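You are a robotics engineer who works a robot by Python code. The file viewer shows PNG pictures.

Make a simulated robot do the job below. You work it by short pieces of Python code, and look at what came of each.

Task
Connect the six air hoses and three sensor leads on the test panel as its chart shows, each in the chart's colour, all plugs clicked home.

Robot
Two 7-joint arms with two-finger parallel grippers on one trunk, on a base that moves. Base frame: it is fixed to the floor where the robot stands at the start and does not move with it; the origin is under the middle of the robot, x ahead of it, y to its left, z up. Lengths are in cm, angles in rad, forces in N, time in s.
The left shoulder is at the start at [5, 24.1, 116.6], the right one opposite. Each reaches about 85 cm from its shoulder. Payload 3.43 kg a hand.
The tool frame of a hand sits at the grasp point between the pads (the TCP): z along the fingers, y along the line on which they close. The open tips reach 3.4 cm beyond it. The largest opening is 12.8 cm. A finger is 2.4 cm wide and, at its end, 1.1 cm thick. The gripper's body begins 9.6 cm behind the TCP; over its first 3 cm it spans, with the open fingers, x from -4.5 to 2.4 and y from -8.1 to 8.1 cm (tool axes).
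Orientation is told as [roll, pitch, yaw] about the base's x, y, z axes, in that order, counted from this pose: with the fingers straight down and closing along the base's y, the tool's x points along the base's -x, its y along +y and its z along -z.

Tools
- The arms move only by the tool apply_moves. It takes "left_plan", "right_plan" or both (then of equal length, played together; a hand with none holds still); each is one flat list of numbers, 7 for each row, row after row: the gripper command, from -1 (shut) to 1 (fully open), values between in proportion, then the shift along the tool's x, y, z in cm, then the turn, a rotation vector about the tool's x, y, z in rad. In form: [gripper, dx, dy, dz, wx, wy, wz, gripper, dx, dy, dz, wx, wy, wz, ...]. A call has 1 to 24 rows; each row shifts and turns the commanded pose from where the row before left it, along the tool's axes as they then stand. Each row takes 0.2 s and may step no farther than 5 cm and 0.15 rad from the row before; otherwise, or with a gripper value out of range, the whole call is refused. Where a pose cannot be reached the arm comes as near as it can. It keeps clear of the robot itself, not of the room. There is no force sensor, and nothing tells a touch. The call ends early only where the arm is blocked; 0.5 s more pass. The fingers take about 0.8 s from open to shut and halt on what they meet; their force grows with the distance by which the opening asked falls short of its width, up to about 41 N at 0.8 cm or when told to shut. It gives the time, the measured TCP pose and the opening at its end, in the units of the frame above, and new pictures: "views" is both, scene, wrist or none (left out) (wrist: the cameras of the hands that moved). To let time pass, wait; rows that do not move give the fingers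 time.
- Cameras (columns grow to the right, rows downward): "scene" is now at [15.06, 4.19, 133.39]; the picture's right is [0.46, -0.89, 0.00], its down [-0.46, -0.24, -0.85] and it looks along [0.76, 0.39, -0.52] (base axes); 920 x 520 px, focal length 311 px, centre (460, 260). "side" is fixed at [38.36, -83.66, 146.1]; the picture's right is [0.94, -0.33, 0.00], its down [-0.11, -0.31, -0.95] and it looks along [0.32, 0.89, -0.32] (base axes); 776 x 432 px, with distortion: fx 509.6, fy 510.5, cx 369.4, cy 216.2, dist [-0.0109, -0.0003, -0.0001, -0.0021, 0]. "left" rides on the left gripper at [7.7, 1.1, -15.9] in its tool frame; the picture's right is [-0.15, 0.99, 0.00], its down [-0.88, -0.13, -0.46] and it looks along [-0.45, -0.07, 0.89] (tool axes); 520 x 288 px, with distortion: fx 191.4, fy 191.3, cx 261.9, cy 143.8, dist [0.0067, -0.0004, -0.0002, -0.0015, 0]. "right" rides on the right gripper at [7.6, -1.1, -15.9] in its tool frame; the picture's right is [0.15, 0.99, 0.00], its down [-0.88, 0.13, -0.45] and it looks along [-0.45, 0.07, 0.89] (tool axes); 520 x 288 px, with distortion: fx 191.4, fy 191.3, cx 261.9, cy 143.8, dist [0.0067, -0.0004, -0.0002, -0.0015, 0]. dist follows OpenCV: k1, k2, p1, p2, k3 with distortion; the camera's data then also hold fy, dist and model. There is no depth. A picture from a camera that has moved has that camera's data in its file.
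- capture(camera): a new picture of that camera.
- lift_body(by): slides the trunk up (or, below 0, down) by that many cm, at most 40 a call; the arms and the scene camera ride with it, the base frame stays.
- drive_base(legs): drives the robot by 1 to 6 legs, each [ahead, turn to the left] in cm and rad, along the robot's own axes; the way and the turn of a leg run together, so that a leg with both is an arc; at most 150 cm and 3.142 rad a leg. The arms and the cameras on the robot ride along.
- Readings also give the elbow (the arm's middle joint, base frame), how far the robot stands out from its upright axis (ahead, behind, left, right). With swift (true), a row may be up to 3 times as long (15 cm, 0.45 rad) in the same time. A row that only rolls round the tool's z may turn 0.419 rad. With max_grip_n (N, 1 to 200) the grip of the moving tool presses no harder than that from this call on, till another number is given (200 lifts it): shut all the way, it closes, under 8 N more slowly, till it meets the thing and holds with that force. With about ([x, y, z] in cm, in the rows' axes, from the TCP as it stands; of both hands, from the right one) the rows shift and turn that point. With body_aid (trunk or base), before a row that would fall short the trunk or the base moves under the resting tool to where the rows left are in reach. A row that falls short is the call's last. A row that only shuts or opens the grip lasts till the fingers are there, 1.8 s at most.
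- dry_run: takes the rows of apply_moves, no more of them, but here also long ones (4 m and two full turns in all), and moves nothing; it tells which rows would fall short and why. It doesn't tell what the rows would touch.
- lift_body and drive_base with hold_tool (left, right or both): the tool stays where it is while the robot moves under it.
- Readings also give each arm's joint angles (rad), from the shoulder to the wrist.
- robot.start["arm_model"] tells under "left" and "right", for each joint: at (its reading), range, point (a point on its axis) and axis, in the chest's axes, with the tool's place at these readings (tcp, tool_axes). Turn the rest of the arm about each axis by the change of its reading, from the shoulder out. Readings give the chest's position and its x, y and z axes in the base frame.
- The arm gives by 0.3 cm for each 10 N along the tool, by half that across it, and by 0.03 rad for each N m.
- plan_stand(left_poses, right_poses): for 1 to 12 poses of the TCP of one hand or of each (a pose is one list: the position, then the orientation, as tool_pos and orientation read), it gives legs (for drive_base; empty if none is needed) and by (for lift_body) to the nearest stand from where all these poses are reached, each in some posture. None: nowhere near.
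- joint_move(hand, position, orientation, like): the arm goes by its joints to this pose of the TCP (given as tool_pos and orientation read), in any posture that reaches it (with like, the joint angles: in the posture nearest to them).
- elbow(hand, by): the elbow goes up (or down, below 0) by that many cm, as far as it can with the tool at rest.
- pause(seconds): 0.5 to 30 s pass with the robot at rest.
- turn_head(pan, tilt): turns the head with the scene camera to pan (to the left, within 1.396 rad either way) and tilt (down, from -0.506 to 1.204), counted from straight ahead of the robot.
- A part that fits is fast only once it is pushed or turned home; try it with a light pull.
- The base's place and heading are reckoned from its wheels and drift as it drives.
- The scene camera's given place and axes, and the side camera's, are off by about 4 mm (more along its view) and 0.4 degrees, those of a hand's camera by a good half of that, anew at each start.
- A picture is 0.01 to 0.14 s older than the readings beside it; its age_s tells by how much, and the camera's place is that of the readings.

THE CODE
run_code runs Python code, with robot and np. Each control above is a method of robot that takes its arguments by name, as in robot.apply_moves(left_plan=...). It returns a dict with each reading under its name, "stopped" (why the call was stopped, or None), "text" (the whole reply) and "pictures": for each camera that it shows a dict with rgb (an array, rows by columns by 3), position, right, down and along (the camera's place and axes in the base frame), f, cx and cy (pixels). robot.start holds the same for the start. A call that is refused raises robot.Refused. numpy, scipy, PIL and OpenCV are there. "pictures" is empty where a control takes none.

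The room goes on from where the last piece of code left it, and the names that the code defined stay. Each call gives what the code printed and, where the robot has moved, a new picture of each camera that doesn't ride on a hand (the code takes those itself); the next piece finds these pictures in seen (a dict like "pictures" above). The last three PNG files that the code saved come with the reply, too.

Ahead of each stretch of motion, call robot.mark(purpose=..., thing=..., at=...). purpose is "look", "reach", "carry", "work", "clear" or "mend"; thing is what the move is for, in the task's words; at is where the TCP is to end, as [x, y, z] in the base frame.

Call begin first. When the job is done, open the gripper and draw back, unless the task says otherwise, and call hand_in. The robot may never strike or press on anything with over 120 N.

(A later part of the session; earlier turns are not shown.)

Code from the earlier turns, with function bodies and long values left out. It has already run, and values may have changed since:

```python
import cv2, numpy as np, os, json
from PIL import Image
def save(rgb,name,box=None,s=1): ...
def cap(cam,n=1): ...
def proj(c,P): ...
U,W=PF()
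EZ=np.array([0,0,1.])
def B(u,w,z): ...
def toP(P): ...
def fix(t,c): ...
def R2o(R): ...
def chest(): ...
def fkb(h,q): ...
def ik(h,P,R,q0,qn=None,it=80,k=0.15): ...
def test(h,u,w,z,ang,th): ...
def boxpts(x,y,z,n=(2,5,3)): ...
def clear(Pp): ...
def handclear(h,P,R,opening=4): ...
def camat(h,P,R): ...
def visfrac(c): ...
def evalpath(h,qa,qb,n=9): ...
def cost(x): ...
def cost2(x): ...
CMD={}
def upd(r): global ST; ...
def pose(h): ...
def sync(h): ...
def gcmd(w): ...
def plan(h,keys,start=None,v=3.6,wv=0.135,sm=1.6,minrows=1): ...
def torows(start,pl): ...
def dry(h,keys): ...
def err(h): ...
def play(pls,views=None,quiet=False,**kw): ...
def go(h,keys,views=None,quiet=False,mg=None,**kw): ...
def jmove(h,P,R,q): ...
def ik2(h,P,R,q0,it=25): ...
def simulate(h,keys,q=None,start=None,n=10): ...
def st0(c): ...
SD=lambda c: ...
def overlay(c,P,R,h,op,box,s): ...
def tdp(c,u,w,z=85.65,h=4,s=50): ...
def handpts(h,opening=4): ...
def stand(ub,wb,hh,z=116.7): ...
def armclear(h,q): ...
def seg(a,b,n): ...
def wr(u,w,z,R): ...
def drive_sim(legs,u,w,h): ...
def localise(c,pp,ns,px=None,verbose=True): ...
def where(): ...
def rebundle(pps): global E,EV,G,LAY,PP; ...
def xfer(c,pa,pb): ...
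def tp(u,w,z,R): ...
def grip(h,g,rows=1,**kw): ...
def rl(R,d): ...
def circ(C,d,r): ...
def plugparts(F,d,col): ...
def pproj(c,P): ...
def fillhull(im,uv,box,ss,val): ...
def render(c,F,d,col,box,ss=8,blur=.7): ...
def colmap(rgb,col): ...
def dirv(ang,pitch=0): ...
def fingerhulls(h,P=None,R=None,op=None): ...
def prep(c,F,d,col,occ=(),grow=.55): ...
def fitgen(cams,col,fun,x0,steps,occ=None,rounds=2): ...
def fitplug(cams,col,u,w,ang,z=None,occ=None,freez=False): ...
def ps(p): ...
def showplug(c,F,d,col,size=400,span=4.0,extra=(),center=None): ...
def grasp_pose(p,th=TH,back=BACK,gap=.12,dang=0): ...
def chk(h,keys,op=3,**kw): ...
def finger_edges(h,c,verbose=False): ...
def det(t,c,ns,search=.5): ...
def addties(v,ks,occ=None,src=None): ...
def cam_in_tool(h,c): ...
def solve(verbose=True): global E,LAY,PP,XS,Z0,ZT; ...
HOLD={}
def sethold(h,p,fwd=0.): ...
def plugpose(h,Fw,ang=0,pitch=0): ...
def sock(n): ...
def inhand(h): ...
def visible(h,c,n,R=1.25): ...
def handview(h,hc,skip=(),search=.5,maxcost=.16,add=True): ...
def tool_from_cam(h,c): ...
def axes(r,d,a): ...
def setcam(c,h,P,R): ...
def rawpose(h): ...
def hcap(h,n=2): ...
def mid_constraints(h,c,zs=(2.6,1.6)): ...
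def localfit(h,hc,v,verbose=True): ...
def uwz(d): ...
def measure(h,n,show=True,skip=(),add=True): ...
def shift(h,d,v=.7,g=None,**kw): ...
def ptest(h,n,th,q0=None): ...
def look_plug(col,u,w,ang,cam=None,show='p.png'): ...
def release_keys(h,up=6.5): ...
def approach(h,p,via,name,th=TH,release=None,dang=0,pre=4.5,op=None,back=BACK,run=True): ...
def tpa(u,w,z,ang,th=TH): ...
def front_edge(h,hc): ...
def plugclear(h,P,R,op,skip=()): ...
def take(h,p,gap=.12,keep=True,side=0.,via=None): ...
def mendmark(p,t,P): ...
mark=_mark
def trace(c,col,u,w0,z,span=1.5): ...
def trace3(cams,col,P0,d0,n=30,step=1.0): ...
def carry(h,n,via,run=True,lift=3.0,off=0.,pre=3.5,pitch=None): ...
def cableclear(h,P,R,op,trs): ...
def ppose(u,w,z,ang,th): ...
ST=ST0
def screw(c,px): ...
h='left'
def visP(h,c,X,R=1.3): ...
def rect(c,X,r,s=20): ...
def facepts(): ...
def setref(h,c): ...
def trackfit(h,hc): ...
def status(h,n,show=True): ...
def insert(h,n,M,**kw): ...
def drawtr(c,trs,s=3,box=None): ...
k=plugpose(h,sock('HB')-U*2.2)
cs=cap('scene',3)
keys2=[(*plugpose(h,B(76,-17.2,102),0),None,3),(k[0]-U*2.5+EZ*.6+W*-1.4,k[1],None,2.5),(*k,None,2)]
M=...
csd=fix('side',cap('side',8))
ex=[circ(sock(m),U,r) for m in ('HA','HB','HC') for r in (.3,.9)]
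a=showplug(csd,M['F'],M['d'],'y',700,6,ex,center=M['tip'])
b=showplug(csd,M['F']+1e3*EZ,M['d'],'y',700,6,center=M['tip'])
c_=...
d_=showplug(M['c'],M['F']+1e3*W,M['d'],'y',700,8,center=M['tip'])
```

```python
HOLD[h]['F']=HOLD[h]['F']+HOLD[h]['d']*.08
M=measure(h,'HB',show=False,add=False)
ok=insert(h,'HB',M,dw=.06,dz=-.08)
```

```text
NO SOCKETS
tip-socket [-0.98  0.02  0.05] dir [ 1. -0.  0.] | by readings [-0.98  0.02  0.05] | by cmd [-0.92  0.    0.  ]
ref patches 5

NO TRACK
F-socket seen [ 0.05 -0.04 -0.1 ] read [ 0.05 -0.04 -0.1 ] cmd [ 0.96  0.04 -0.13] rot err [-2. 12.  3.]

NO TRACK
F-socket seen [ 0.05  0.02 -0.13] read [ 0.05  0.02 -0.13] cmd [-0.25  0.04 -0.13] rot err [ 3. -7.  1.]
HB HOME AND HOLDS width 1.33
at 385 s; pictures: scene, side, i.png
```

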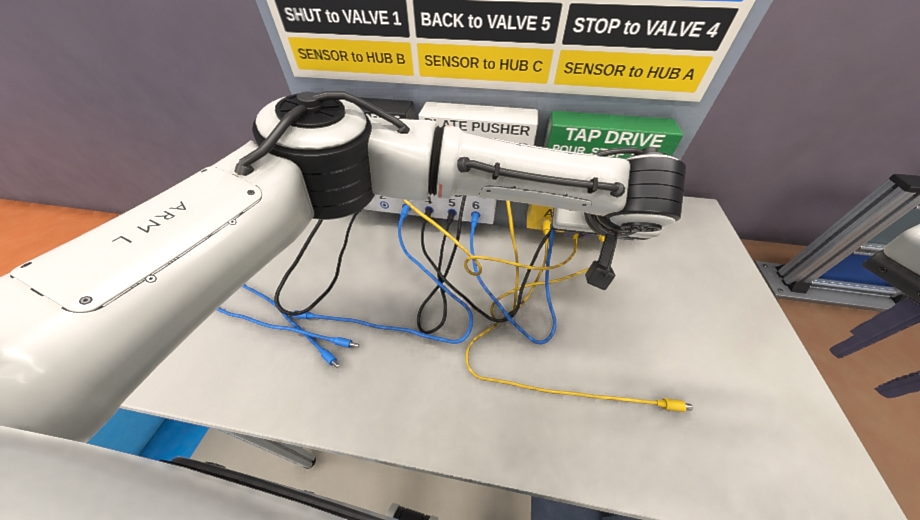

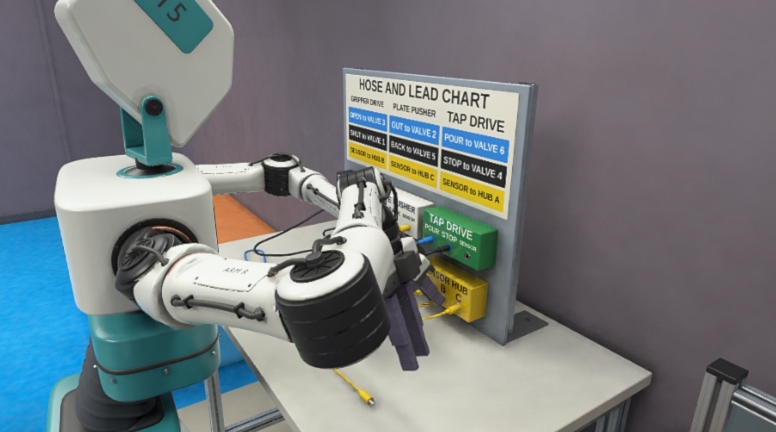

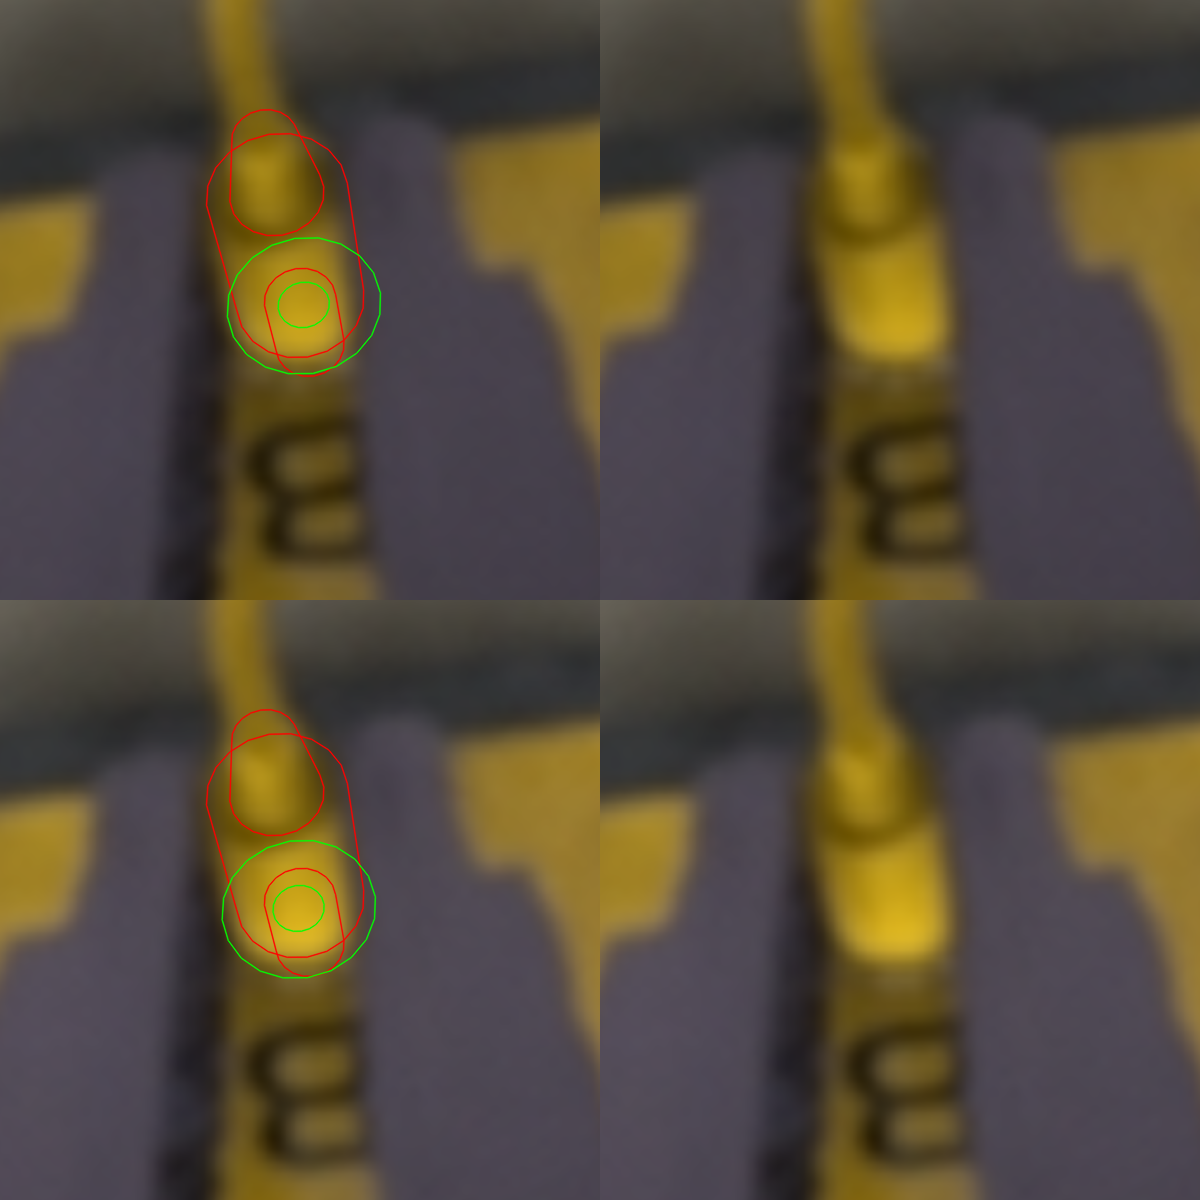

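```python
csc=fix('scene',cap('scene',3));csd=fix('side',cap('side',6))
save(csc['rgb'],'a.png',(190,190,420,390),6);save(csd['rgb'],'b.png',(210,180,370,300),8)
p1=fitplug([csc],'b',59.6,22,-92);p2=fitplug([csc],'b',56.8,23,-118);p3=fitplug([csc],'b',63.9,31.2,90)
for p in (p1,p2,p3): print(ps(p))
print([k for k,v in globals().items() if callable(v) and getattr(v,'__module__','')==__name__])
```

```text
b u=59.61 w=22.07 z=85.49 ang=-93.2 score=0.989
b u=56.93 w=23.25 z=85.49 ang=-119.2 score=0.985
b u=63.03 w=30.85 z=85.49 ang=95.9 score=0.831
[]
at 385 s; pictures: a.png, b.png
```

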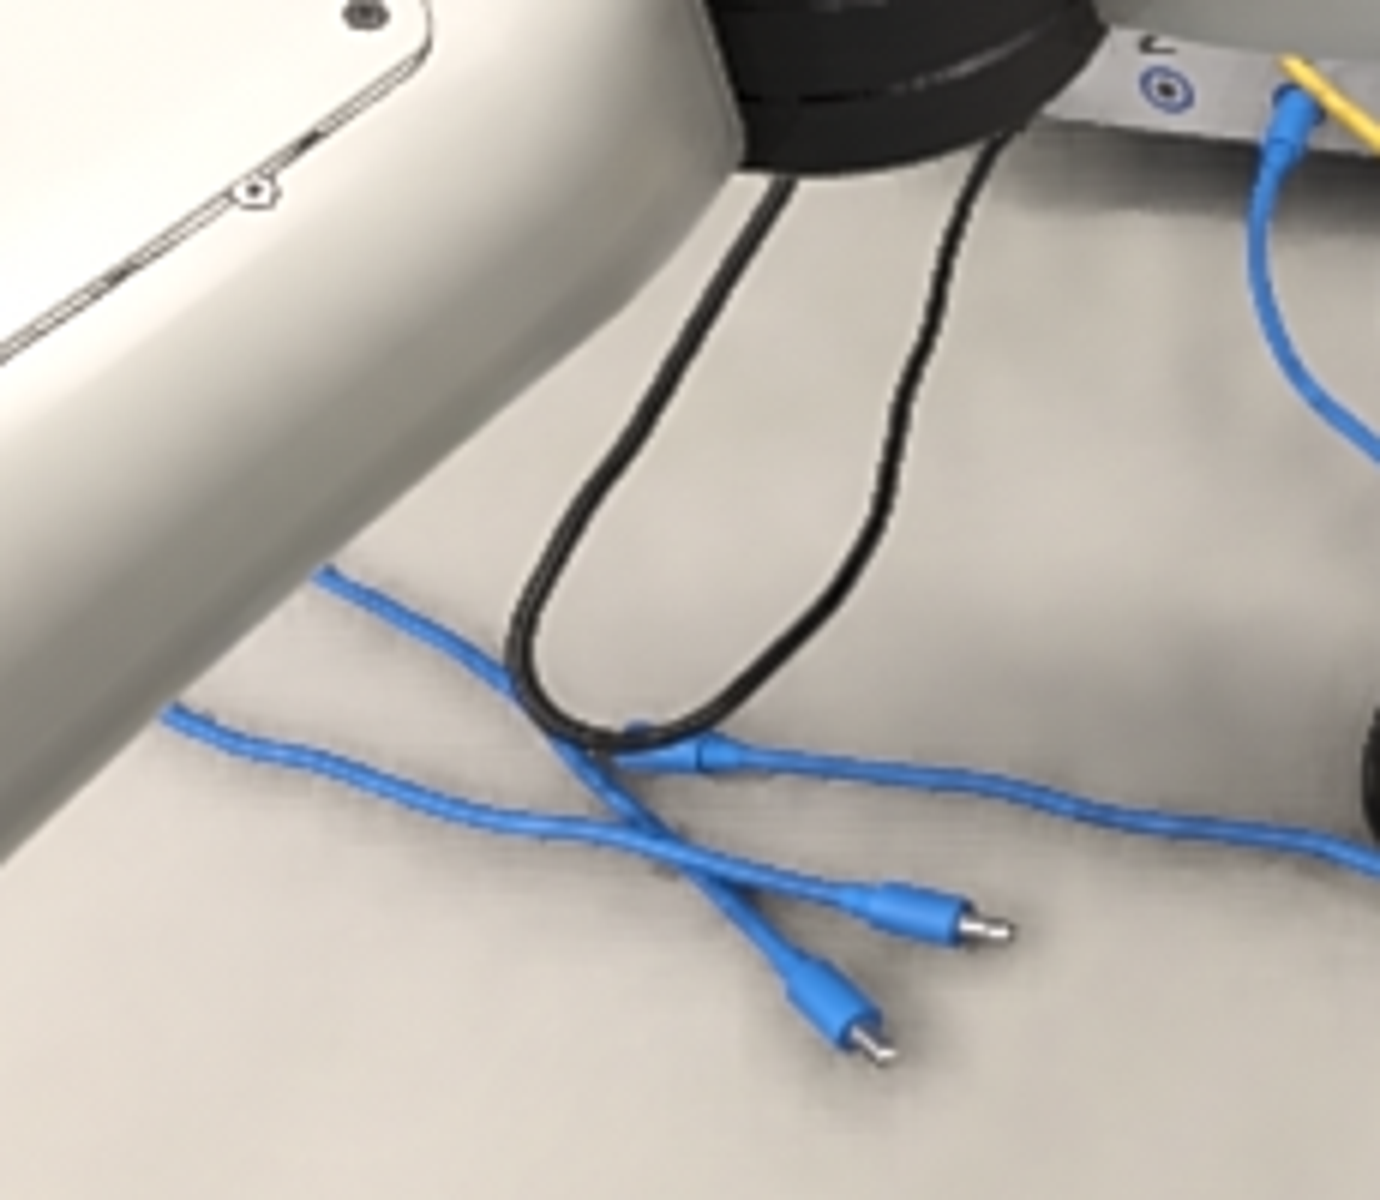

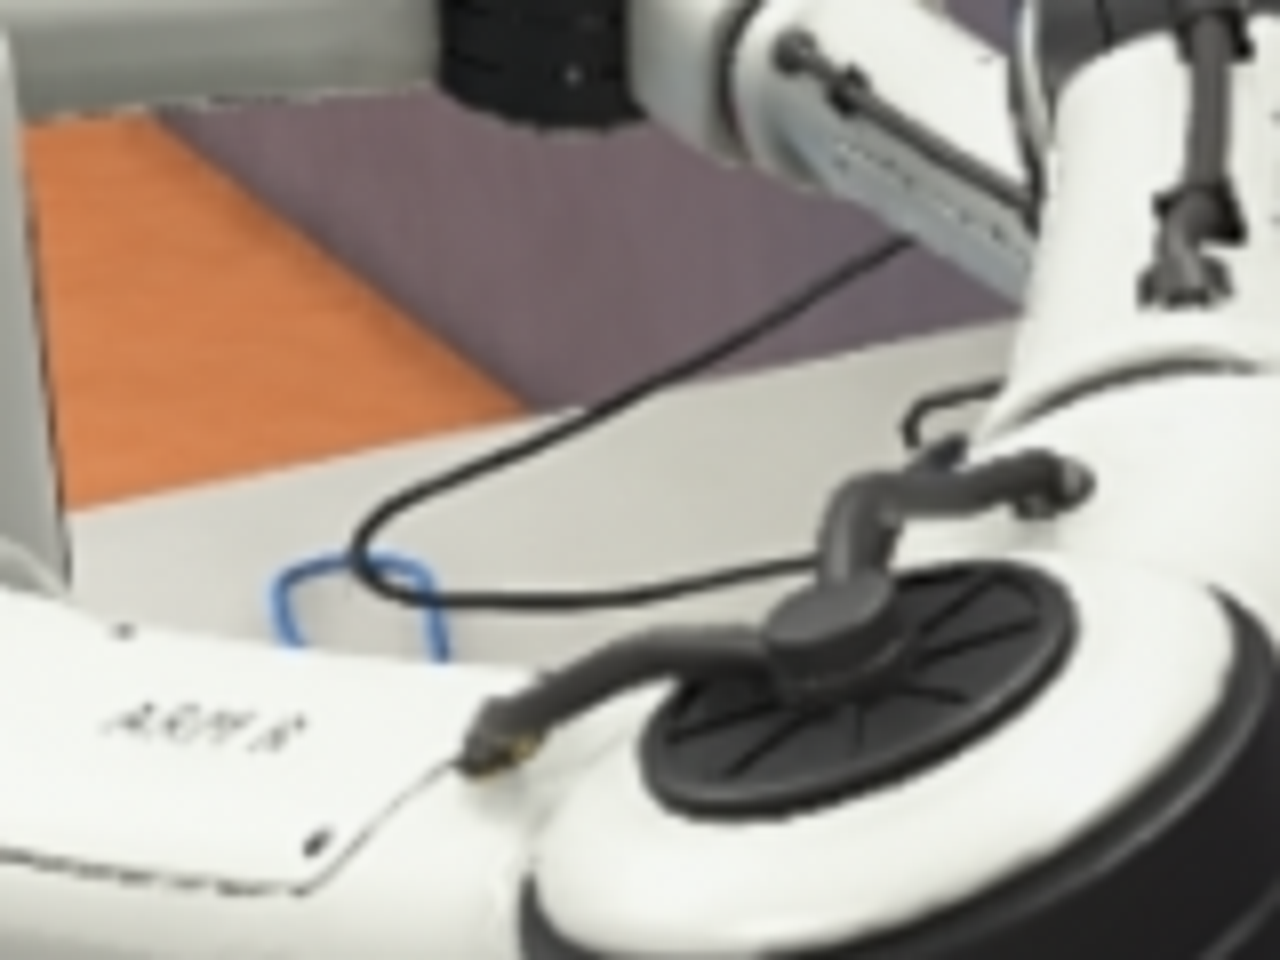

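```python
from scipy.interpolate import splprep,splev
def dens(p,n=300):
    tck,_=splprep(np.array(p).T,s=0,k=2);return np.array(splev(np.linspace(0,1,n),tck)).T
A_=dens(np.array([(790,180),(690,340),(620,450),(560,535),(520,620),(520,680),(555,725),(620,742),(700,725),(780,655),(860,560),(890,480),(905,390),(940,280),(990,150)])/6+[190,190],40)
B_=dens(np.array([(915,243),(760,320),(590,412),(480,462),(400,500),(360,540),(370,580),(430,600),(540,602),(650,592),(820,560)])/8+[210,180])
def sray(c,uv):
    d=np.array(c['along'])+(uv[0]-c['cx'])/c['f']*np.array(c['right'])+(uv[1]-c['cy'])/c['f']*np.array(c['down']);return d
out=[]
for uv in A_:
    d=sray(csc,uv);zs=np.linspace(85,108,231);X=csc['position']+((zs-csc['position'][2])/d[2])[:,None]*d
    q=proj(csd,X);D=np.linalg.norm(q[:,None]-B_[None],axis=2).min(1)
    loc=[i for i in range(1,len(D)-1) if D[i]<=D[i-1] and D[i]<D[i+1] and D[i]<2]
    out.append([toP(X[i]).round(1).tolist() for i in loc]);print(out[-1])
```

```text
[[71.5, 26.4, 99.9]]
[[70.8, 26.7, 99.5]]
[[70.0, 27.0, 99.1]]
[[80.7, 38.1, 86.1], [69.2, 27.3, 98.7]]
[[79.6, 38.4, 85.6], [68.5, 27.6, 98.3]]
[[78.0, 38.3, 85.7], [67.8, 27.8, 97.9]]
[[76.4, 38.0, 85.9], [66.9, 28.0, 97.6]]
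[[74.8, 37.8, 86.1], [66.2, 28.3, 97.2]]
[[73.3, 37.5, 86.3], [65.3, 28.4, 97.0]]
[[71.9, 37.4, 86.5], [64.7, 28.8, 96.6]]
[[70.4, 37.1, 86.8], [63.9, 29.1, 96.3]]
[[69.0, 36.8, 87.2], [63.1, 29.2, 96.1]]
[[67.5, 36.3, 87.7], [62.4, 29.4, 95.8]]
[[66.0, 35.7, 88.2], [61.5, 29.5, 95.6]]
[[64.3, 34.6, 89.1], [60.7, 29.4, 95.3]]
[[62.6, 33.2, 90.1], [59.9, 29.1, 95.1]]
[[61.0, 31.3, 91.4], [59.2, 28.6, 94.8]]
[[59.6, 29.1, 92.9], [59.5, 28.9, 93.1], [59.4, 28.8, 93.3], [59.3, 28.6, 93.5], [59.2, 28.4, 93.7], [59.1, 28.3, 93.9], [59.0, 28.1, 94.1], [58.9, 28.0, 94.3]]
[[59.0, 27.6, 93.5], [58.9, 27.5, 93.7], [58.8, 27.3, 93.9], [58.7, 27.2, 94.1], [58.6, 27.0, 94.3], [58.5, 26.9, 94.5], [58.4, 26.7, 94.7]]
[[59.0, 26.5, 93.7], [58.9, 26.4, 93.9], [58.4, 25.8, 94.8], [58.3, 25.5, 95.1], [58.2, 25.4, 95.3], [58.0, 25.1, 95.7], [57.9, 25.0, 95.9], [57.8, 24.8, 96.1]]
[[59.2, 25.7, 93.8], [57.4, 23.3, 97.2]]
[[59.5, 25.0, 93.9], [57.4, 22.2, 98.0]]
[[60.2, 24.6, 93.8], [57.6, 21.4, 98.6]]
[[61.1, 24.5, 93.5], [58.0, 20.8, 99.1]]
[[62.1, 24.4, 93.3], [58.4, 20.3, 99.5]]
[[63.0, 24.2, 93.2], [58.9, 19.8, 99.9]]
[[64.0, 24.1, 93.0], [59.4, 19.4, 100.2]]
[[65.0, 24.0, 92.9], [60.1, 19.2, 100.4]]
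[[66.2, 24.1, 92.7], [60.7, 19.0, 100.7]]
[[67.5, 24.5, 92.4], [61.6, 19.1, 100.8]]
[[69.0, 25.1, 92.0], [62.3, 19.2, 101.0]]
[[70.5, 25.7, 91.7], [63.2, 19.4, 101.1]]
[[72.2, 26.4, 91.3], [64.2, 19.7, 101.2]]
[[73.8, 26.9, 91.0], [65.0, 19.8, 101.4]]
[[75.1, 27.1, 91.1], [65.9, 19.9, 101.6]]
[[66.7, 19.8, 101.9]]
[[67.5, 19.8, 102.2]]
[[68.3, 19.8, 102.5]]
[[69.2, 19.7, 102.8]]
[[70.0, 19.7, 103.1]]
at 385 s; pictures: none, as the robot has not moved
```

```python
KL=np.array([B(*o[-1]) for o in out[:18] if o]+[B(58.8,27.1,94.1)]+[B(*o[0]) for o in out[20:35]]);KL=np.vstack([B(82.7,25.5,104),B(79,25.6,103.2),B(75,26,101.6),KL,B(79,27.7,91.2)])
KL=np.vstack([np.linspace(a,b,3) for a,b in zip(KL[:-1],KL[1:])])
via=[tpa(74,-13.3,105.5,0,39),tpa(68,-3,110,-15,39),tpa(60,24,105,-60,39),tpa(57,35,97,-88,39),tpa(59,33,91.5,-93,39)]
approach(h,p1,via,'blue air hose',th=39,release='yellow sensor lead',op=2.5,back=1.3,run=False)
Pg,Rg=grasp_pose(p1,39,1.3)
keys=release_keys(h)+[(k[0],k[1],None) for k in via]+[(Pg-4.5*Rg[:,2],Rg,None)]
print([cableclear(h,p,R,2.5,{'k':KL})['k'] for p,R,_ in plan(h,keys)])
print(cableclear(h,Pg,Rg,2.5,{'k':KL}))
q=np.array(ST['left_joint angles']);st=CMD[h]
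for k_ in keys:
    q,mm,em=simulate(h,[k_],q,st);st=k_[:2];print(q.round(2),round(mm,2),round(em,2),toP(fkb(h,q)[2][3]).round(0),round(armclear(h,q),1))
```

```text
rows 28 clear 1.1 q [ 1.7   1.66 -1.91  2.05  2.14 -1.17 -1.35] margin 0.00 err 1.20
left hand would fall short: row 5 (row 5: joint 4 at its end (1 is at the shoulder); short by 16.7 cm and 0.436 rad; another posture of the arm reaches the last pose; with body_aid the robot looks for a place from which the rows are in reach)
[32.3, 32.4, 32.7, 33.4, 34.3, 35.5, 35.5, 33.4, 31.2, 29.2, 26.8, 23.9, 21.1, 18.3, 15.7, 13.5, 11.5, 9.7, 8.0, 6.2, 4.7, 4.5, 4.3, 3.3, 2.9, 1.2, -0.4, -1.0]
{'k': -0.9}
[ 1.56 -0.07 -1.64  1.35  0.89 -1.47  1.56] 0.32 0.0 [ 62.  16. 116.] 15.0
[ 1.61 -0.06 -1.59  1.47  0.94 -1.58  1.6 ] 0.33 0.0 [ 63.  17. 118.] 18.9
[ 1.98 -0.06 -1.62  1.62  1.3  -1.6   1.76] 0.34 0.0 [ 60.  17. 129.] 26.4
[ 2.1   0.39 -1.5   2.16  1.44 -1.54  1.61] 0.35 0.0 [ 58.  31. 131.] 28.3
[ 1.88  1.86 -1.43  2.36  2.1  -1.31 -0.41] 0.0 1.28 [ 28.  53. 115.] 33.5
[ 1.81  1.9  -1.69  1.93  2.21 -1.58 -1.39] 0.19 0.0 [ 27.  53. 114.] 30.5
[ 1.75  1.78 -1.85  1.88  2.19 -1.42 -1.52] 0.45 0.0 [ 30.  54. 115.] 25.8
[ 1.71  1.66 -1.91  2.05  2.14 -1.17 -1.35] 0.46 0.0 [ 34.  54. 116.] 21.8
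at 385 s; pictures: scene, side
```

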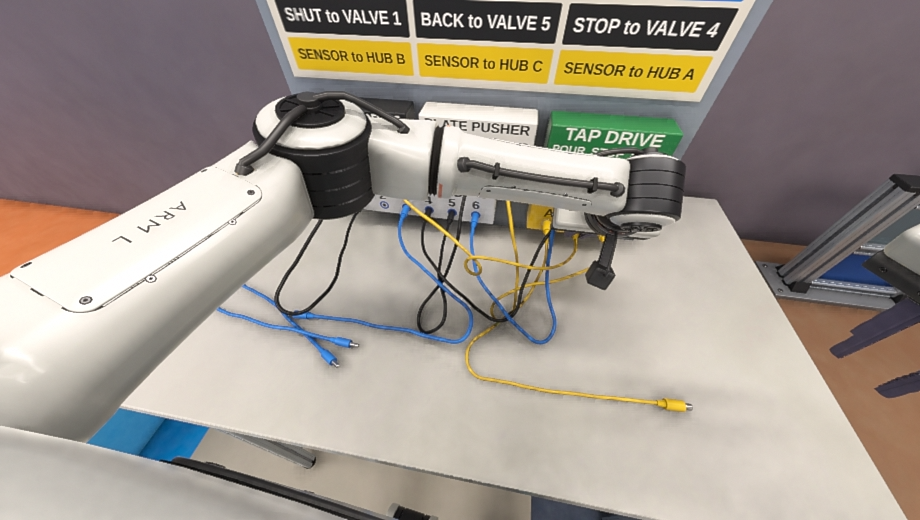

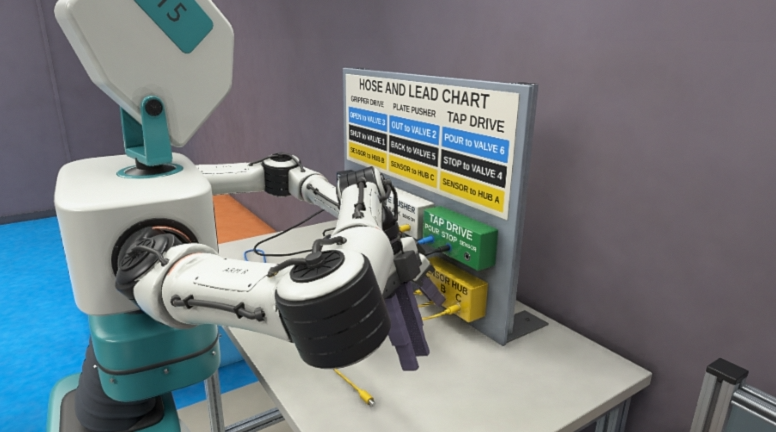

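```python
def trypath(h,keys,q=None,st=None,op=2.5,trs=None):
    q=np.array(ST[h+'_joint angles']) if q is None else q;st=CMD[h] if st is None else st
    for k_ in keys:
        q,mm,em=simulate(h,[k_],q,st)
        cl=min(min(cableclear(h,p,R,op,trs).values()) for p,R,_ in plan(h,[(k_[0],k_[1],None,1)],start=(*st,0))) if trs else None
        st=k_[:2];print(toP(k_[0]+3.4*k_[1][:,2]).round(1),q.round(2),'margin',round(mm,2),round(em,2),'elbow',toP(fkb(h,q)[2][3]).round(0),'arm',round(armclear(h,q),1),'cable',cl)
    return q,st
via=[tpa(75,-13.3,104.5,0,39),tpa(71,-4,109,-22,37),tpa(68,20,107,-72,34),tpa(61,37,99,-92,37),tpa(59,33,91.5,-93,39)]
keys=release_keys(h)+[(k[0],k[1],None) for k in via]+[(Pg-4.5*Rg[:,2],Rg,None)]
q,st=trypath(h,keys+[(Pg,Rg,None)],trs={'k':KL});print(chk(h,keys,2.5))
print()
k2=[tpa(58,20,88,-92,39),tpa(58,14,92,-85,39),tpa(64,14,97,-60,36),tpa(70,18,98,-25,36),tpa(75,21.5,95.5,-5,39),tpa(79.5,23.4,92,0,39),tpa(85.2,23.4,91.5,0,39)]
trypath(h,k2,q,st,1.1,{'k':KL});
```

```text
[ 83.8 -13.5  92.9] [ 1.56 -0.07 -1.64  1.35  0.89 -1.47  1.56] margin 0.32 0.0 elbow [ 62.  16. 116.] arm 15.0 cable 32.3
[ 80.7 -13.5  96.4] [ 1.61 -0.06 -1.59  1.47  0.94 -1.58  1.6 ] margin 0.33 0.0 elbow [ 63.  17. 118.] arm 18.9 cable 32.4
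[ 75.  -13.3 104.5] [ 1.93 -0.06 -1.63  1.61  1.26 -1.6   1.74] margin 0.34 0.0 elbow [ 61.  17. 127.] arm 25.9 cable 33.1
[ 71.  -4. 109.] [ 1.99  0.44 -1.49  2.07  1.4  -1.47  1.38] margin 0.39 0.0 elbow [ 59.  32. 129.] arm 27.3 cable 27.8
[ 68.  20. 107.] [ 1.75  1.39 -1.33  2.02  2.07 -1.4  -0.47] margin 0.27 0.0 elbow [ 42.  52. 118.] arm 23.2 cable 7.6
[61. 37. 99.] [ 1.59  1.72 -1.46  1.73  2.24 -1.64 -1.46] margin 0.36 0.0 elbow [ 32.  54. 117.] arm 27.7 cable 4.5
[59.  33.  91.5] [ 1.48  1.77 -1.62  1.88  2.23 -1.37 -1.55] margin 0.39 0.0 elbow [ 30.  54. 117.] arm 25.8 cable 3.4
[59.8 25.  89.3] [ 1.44  1.66 -1.66  2.05  2.16 -1.15 -1.37] margin 0.46 0.0 elbow [ 34.  54. 116.] arm 21.8 cable -1.0
[59.6 22.2 85.8] [ 1.38  1.59 -1.73  2.08  2.1  -1.   -1.34] margin 0.43 0.0 elbow [ 36.  53. 116.] arm 21.3 cable -1.0
rows 28 clear 1.1 q [ 1.44  1.66 -1.66  2.05  2.16 -1.15 -1.37] margin 0.27 err 0.00
True

[58. 20. 88.] [ 1.41  1.63 -1.7   2.21  2.05 -0.99 -1.2 ] margin 0.31 0.0 elbow [ 35.  54. 116.] arm 23.0 cable -1.2
[58. 14. 92.] [ 1.47  1.56 -1.62  2.39  1.9  -0.92 -0.74] margin 0.12 0.0 elbow [ 37.  53. 116.] arm 25.1 cable -1.1
[64. 14. 97.] [ 1.61  1.47 -1.51  2.44  1.64 -1.    0.01] margin 0.07 0.0 elbow [ 40.  53. 117.] arm 26.6 cable 5.3
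[70. 18. 98.] [ 1.64  1.36 -1.5   2.47  1.24 -1.2   0.83] margin 0.04 0.0 elbow [ 43.  52. 117.] arm 27.3 cable 5.5
[75.  21.5 95.5] [ 1.56  1.25 -1.56  2.4   0.94 -1.3   1.22] margin 0.05 0.0 elbow [ 46.  50. 116.] arm 24.1 cable 1.8
[79.5 23.4 92. ] [ 1.49  1.18 -1.61  2.22  0.83 -1.23  1.26] margin 0.13 0.0 elbow [ 48.  49. 115.] arm 19.1 cable 0.1
[85.2 23.4 91.5] [ 1.49  1.07 -1.61  2.    0.87 -1.16  1.17] margin 0.31 0.0 elbow [ 51.  48. 115.] arm 13.4 cable -1.3
at 385 s; pictures: scene, side
```

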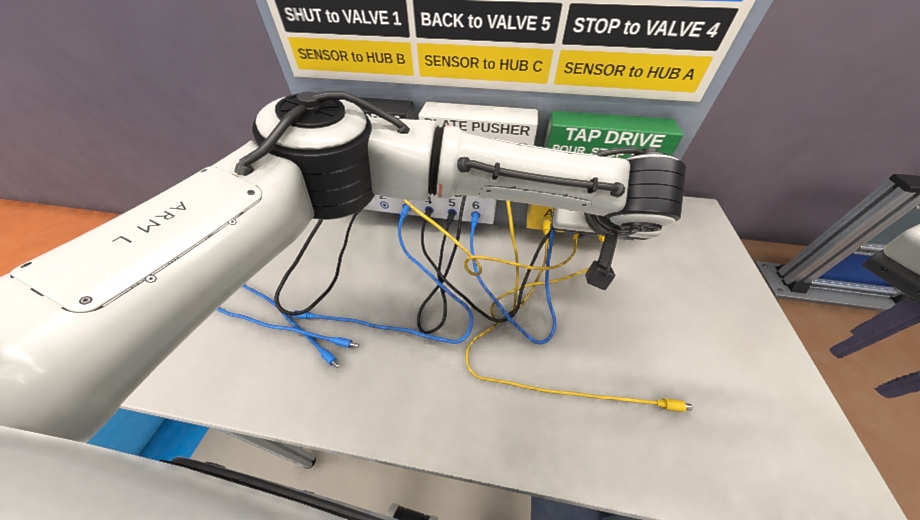

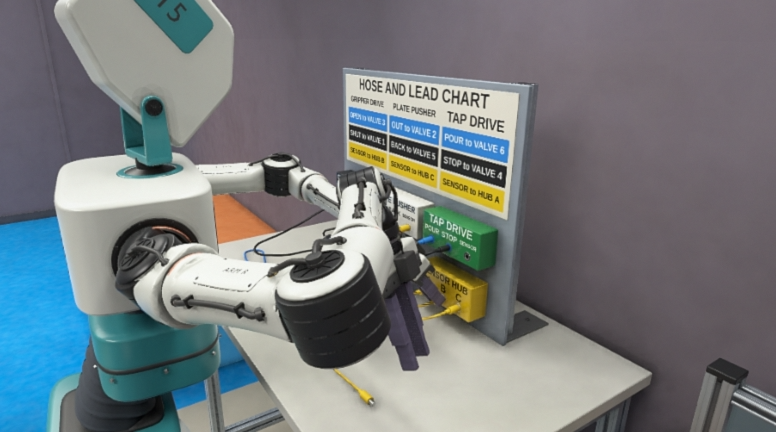

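```python
via=[tpa(75,-13.3,104.5,0,39),tpa(71,-4,109,-22,37),tpa(68,20,107,-72,34),tpa(61,37,99,-92,37),tpa(59.3,32,91,-93,39)]
op=2.5;g=gcmd(op);Pg,Rg=grasp_pose(p1,39,1.3);Ppre=Pg-3.6*Rg[:,2]+W*1.2
keys=release_keys(h)+[(k_[0],k_[1],g) for k_ in via]+[(Ppre,Rg,g,2.5)]
if chk(h,keys,op):
    mark('clear','yellow sensor lead',keys[1][0]);grip(h,gcmd(2.9),quiet=True)
    mark('reach','blue air hose',Pg);go(h,keys)
    hc=hcap(h);c=fix(h,hc);q1=fitplug([c],'b',p1['u'],p1['w'],p1['ang'],occ=[fingerhulls(h)]);q2=fitplug([c],'b',p2['u'],p2['w'],p2['ang'],occ=[fingerhulls(h)])
    print(ps(q1),ps(q2),sep='\n')
    big=np.array(Image.fromarray(hc['rgb']).resize((1300,720),Image.BICUBIC))
    save(np.vstack([big,np.hstack([showplug(c,q['F'],q['d'],'b',650,4.5) for q in (p1,q1)])]),'p.png')
```

```text
rows 29 clear 1.1 q [ 1.43  1.66 -1.67  2.03  2.16 -1.14 -1.4 ] margin 0.27 err 0.00
left t=392.6 tcp [59.93 27.72 91.29] err [ 0.07 -0.05  0.09] [-5.  1. -1.] w 2.54 q [ 1.11  1.66 -1.37  2.04  2.18 -1.11 -1.41] chest z 116.55
b u=59.58 w=21.79 z=85.49 ang=-93.3 score=0.990
b u=56.83 w=22.91 z=85.49 ang=-117.4 score=0.989
at 393 s; pictures: scene, side, p.png
```

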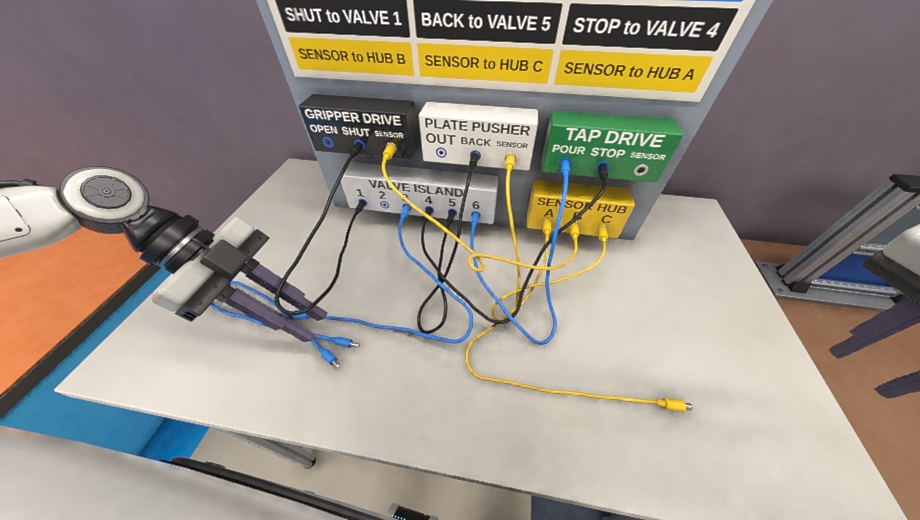

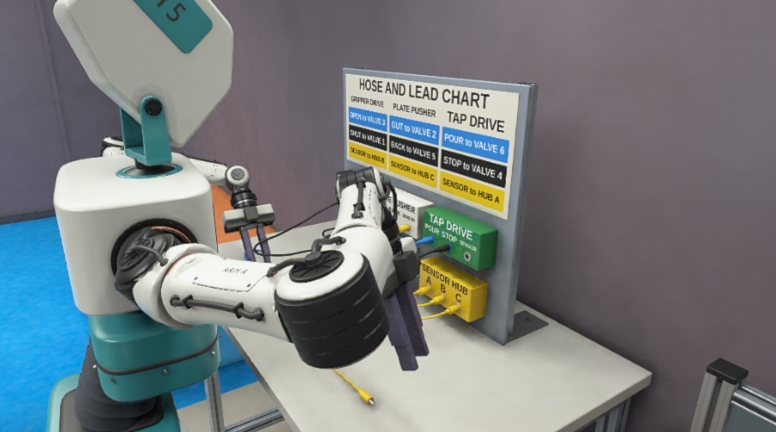

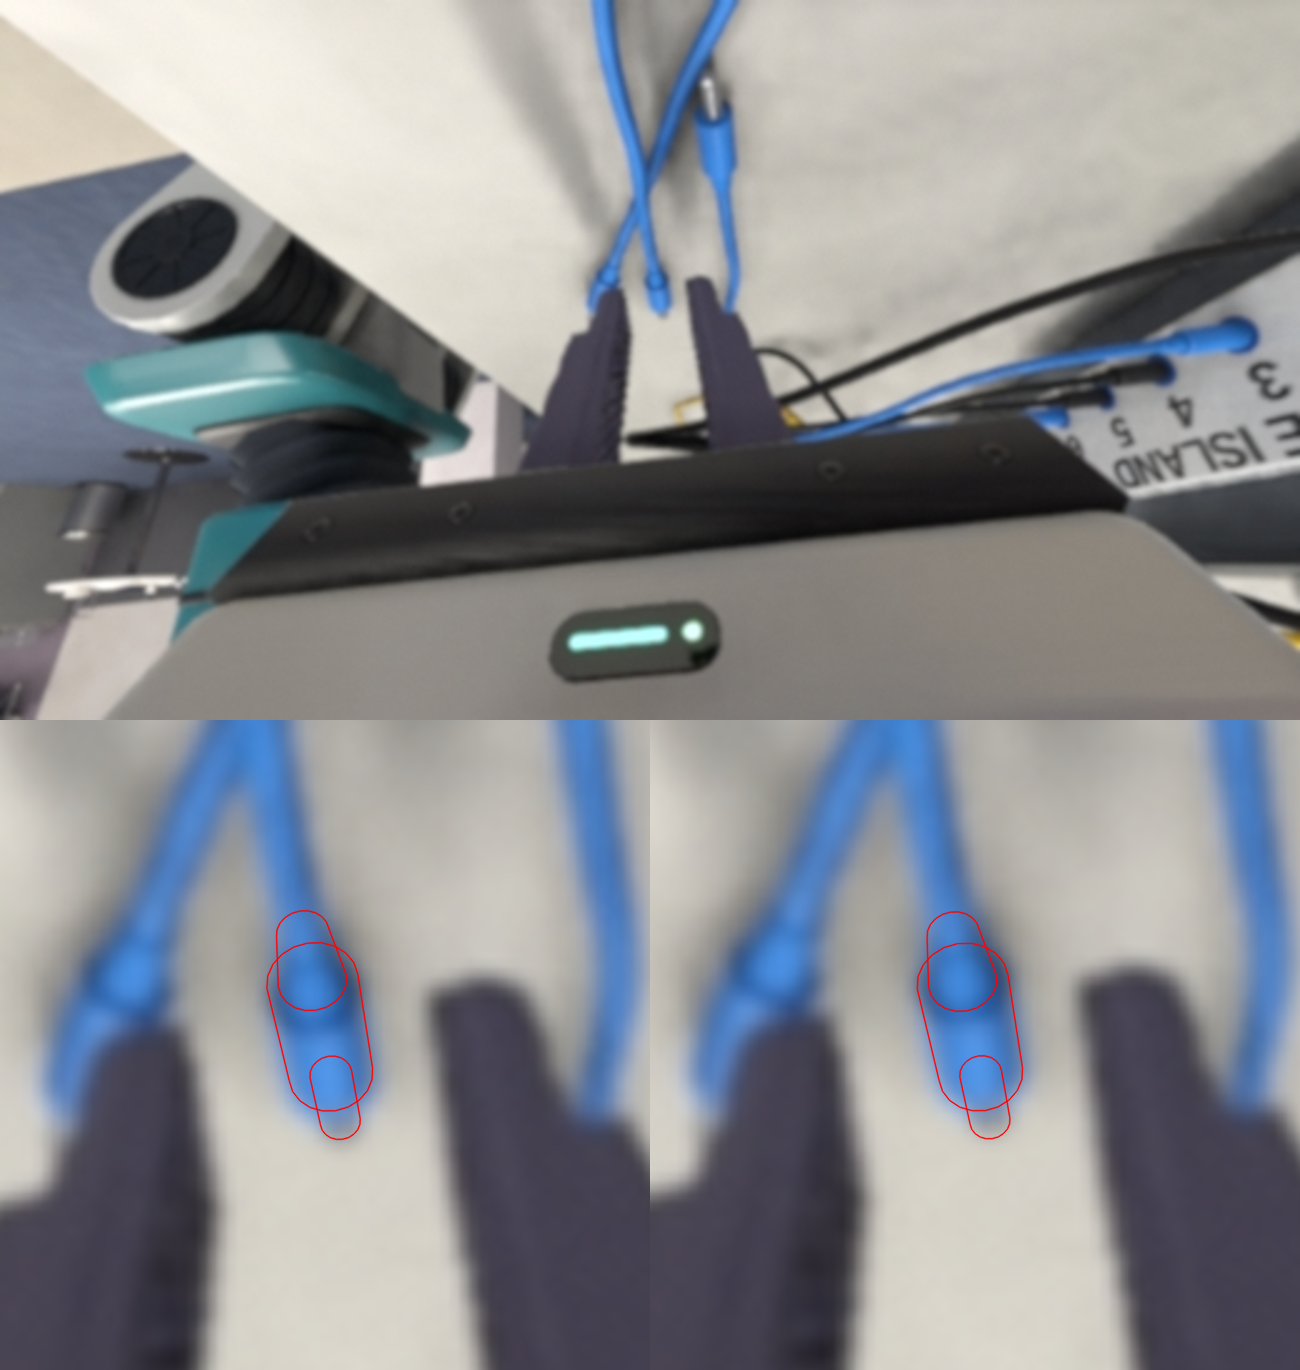

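```python
pb=dict(q1);pb['F']=(q1['F']+p1['F'])/2;pb.update(th=39,dang=0,back=1.25,name='blue air hose')
d=pb['d']
print(take(h,pb,gap=.06,side=.42,via=[d*.5+EZ*1.9,d*.4+EZ*.25]),ST['left_width'],HOLD[h])
```

```text
height error before closing -0.03
left t=394.9 tcp [60.15 24.18 88.4 ] err [0.01 0.08 0.06] [ 0. -1.  3.] w 1.13 q [ 1.05  1.57 -1.4   2.07  2.1  -1.   -1.33] chest z 116.55
hold [-0.85  0.    4.35] front edge 0.02 height error -0.03
True 1.13 {'F': array([-0.86,  0.  ,  4.36]), 'd': array([-0.78,  0.  ,  0.63]), 'col': 'b', 'th': np.float64(39.00000000000001), 'name': 'blue air hose'}
at 395 s; pictures: scene, side, g.png
```

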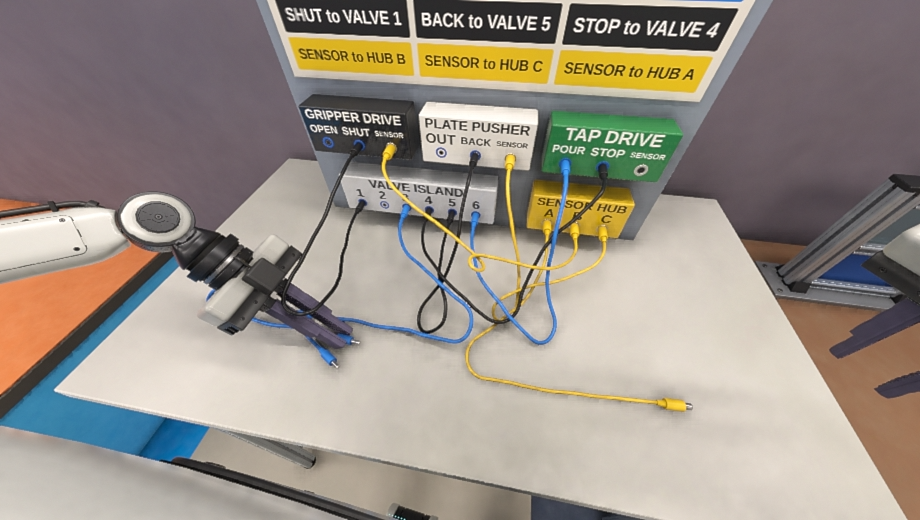

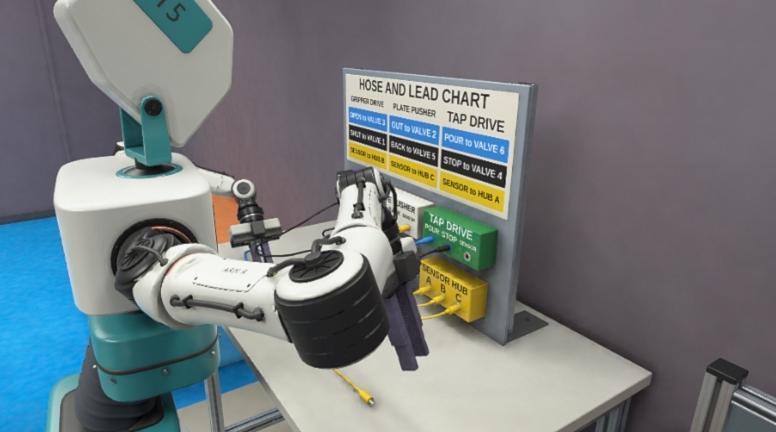

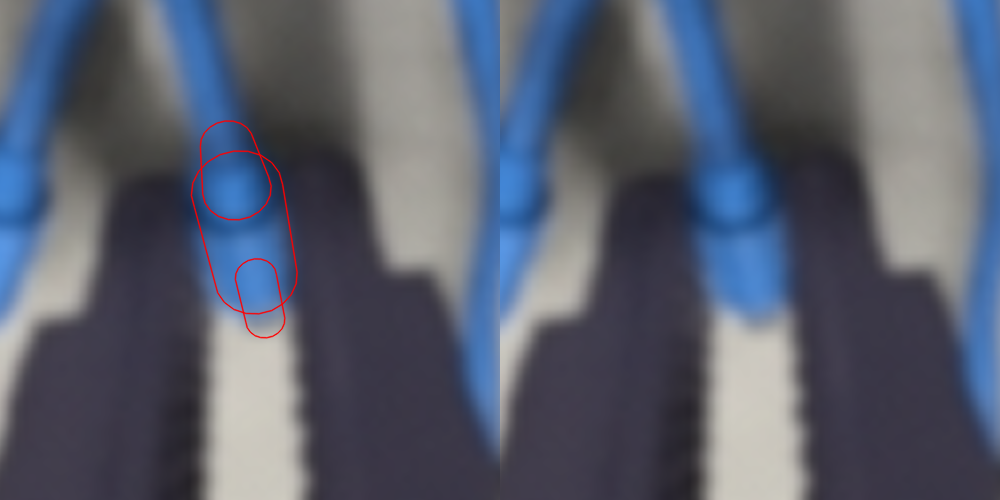

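```python
csc=fix('scene',cap('scene',4));F_,d_=inhand(h)[:2]
save(np.hstack([showplug(csc,F_,d_,'b',600,4,[boxpts((0,0),(0,0),(0,0),(1,1,1))+F_] and []),showplug(csc,F_+EZ*1e3,d_,'b',600,4,center=F_)]),'a.png')
P,R=CMD[h]
via=[(56.2,24.5,89.5,-93,0),(55.8,27,96,-92,0),(59,25,101.5,-88,-3),(66,21,102,-70,-8),(72,19.5,100.5,-35,-10),(76,21.5,96.5,-8,-5)]
k=plugpose(h,sock('V2')-U*2.4)
keys=[(P+EZ*1.2+W*.8,R,None,2)]+[(*plugpose(h,B(*v[:3]),v[3],v[4]),None) for v in via]+[(k[0]-U*3+EZ*.5-W*.4,k[1],None,3),(*k,None,2)]
trypath(h,keys,op=1.1,trs={'k':KL});print(chk(h,keys,1.1),min(plugclear(h,p,R,1.1) for p,R,_ in plan(h,keys)),plugclear(h,*plugpose(h,sock('V2')),1.1))
```

```text
[60.  22.8 86.9] [ 1.07  1.59 -1.38  2.07  2.12 -1.04 -1.33] margin 0.45 0.0 elbow [ 36.  54. 116.] arm 21.0 cable -1.2
[56.3 25.8 89.7] [ 1.09  1.78 -1.37  2.15  2.21 -1.1  -1.43] margin 0.37 0.0 elbow [ 30.  54. 119.] arm 25.4 cable -1.2
[55.8 28.3 96.2] [ 1.18  1.87 -1.24  2.12  2.32 -1.3  -1.39] margin 0.37 0.0 elbow [ 28.  54. 120.] arm 27.6 cable -0.2
[ 59.   26.3 101.8] [ 1.24  1.74 -1.03  2.11  2.28 -1.41 -1.06] margin 0.39 0.0 elbow [ 31.  54. 119.] arm 26.9 cable 1.5
[ 65.6  22.2 102.4] [ 1.28  1.49 -0.94  2.14  1.98 -1.38 -0.46] margin 0.37 0.0 elbow [ 39.  53. 116.] arm 24.8 cable 5.0
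[ 71.   20.2 100.9] [ 1.33  1.29 -0.99  2.25  1.53 -1.42  0.42] margin 0.26 0.0 elbow [ 44.  51. 115.] arm 24.7 cable 3.9
[74.8 21.7 96.8] [ 1.24  1.2  -1.1   2.32  1.09 -1.45  1.01] margin 0.19 0.0 elbow [ 47.  50. 113.] arm 23.1 cable 1.5
[79.8 23.  92.2] [ 1.13  1.13 -1.19  2.2   0.79 -1.36  1.15] margin 0.2 0.0 elbow [ 48.  49. 111.] arm 18.8 cable 0.5
[82.8 23.4 91.7] [ 1.14  1.08 -1.2   2.09  0.8  -1.32  1.09] margin 0.32 0.0 elbow [ 49.  48. 110.] arm 15.8 cable -0.4
rows 23 clear 2.7 q [ 1.14  1.08 -1.2   2.09  0.8  -1.32  1.09] margin 0.19 err 0.00
True (2.2, 'V3') (1.6, 'G2')
at 395 s; pictures: scene, side, a.png
```

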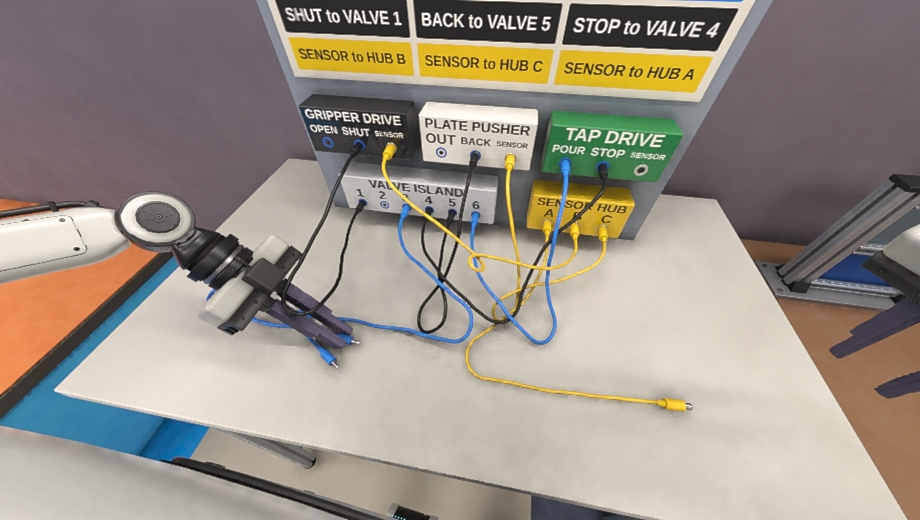

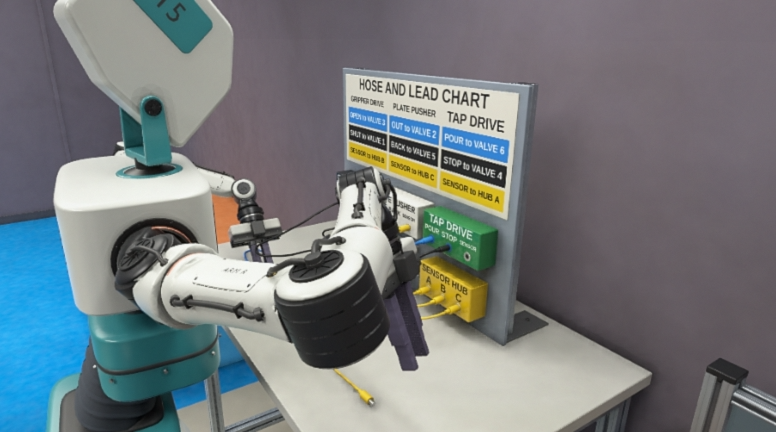

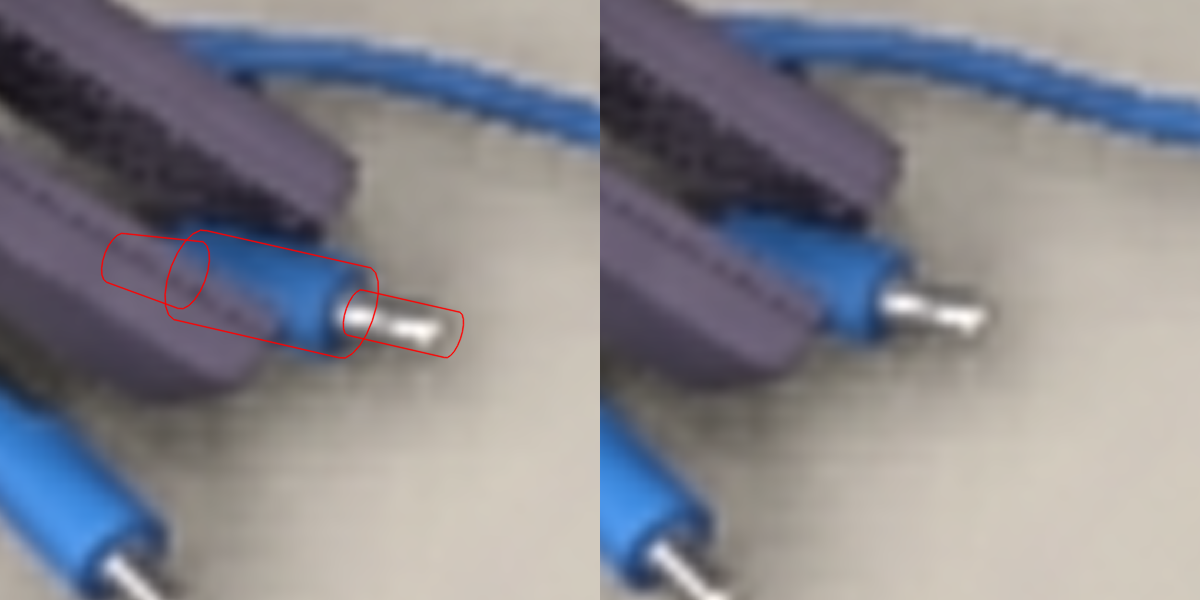

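```python
mark('carry','blue air hose',plugpose(h,sock('V2'))[0]);go(h,keys);M=measure(h,'V2')
```

```text
left t=399.9 tcp [80.69 23.35 94.35] err [ 0.   -0.05  0.05] [3. 4. 3.] w 1.13 q [ 1.22  1.1  -1.29  2.09  0.82 -1.29  1.11] chest z 116.53

NO SOCKETS
tip-socket [-1.08 -0.06 -0.03] dir [ 1. -0. -0.] | by readings [-1.08 -0.06 -0.03] | by cmd [-1. -0.  0.]
at 400 s; pictures: scene, side, m.png
```

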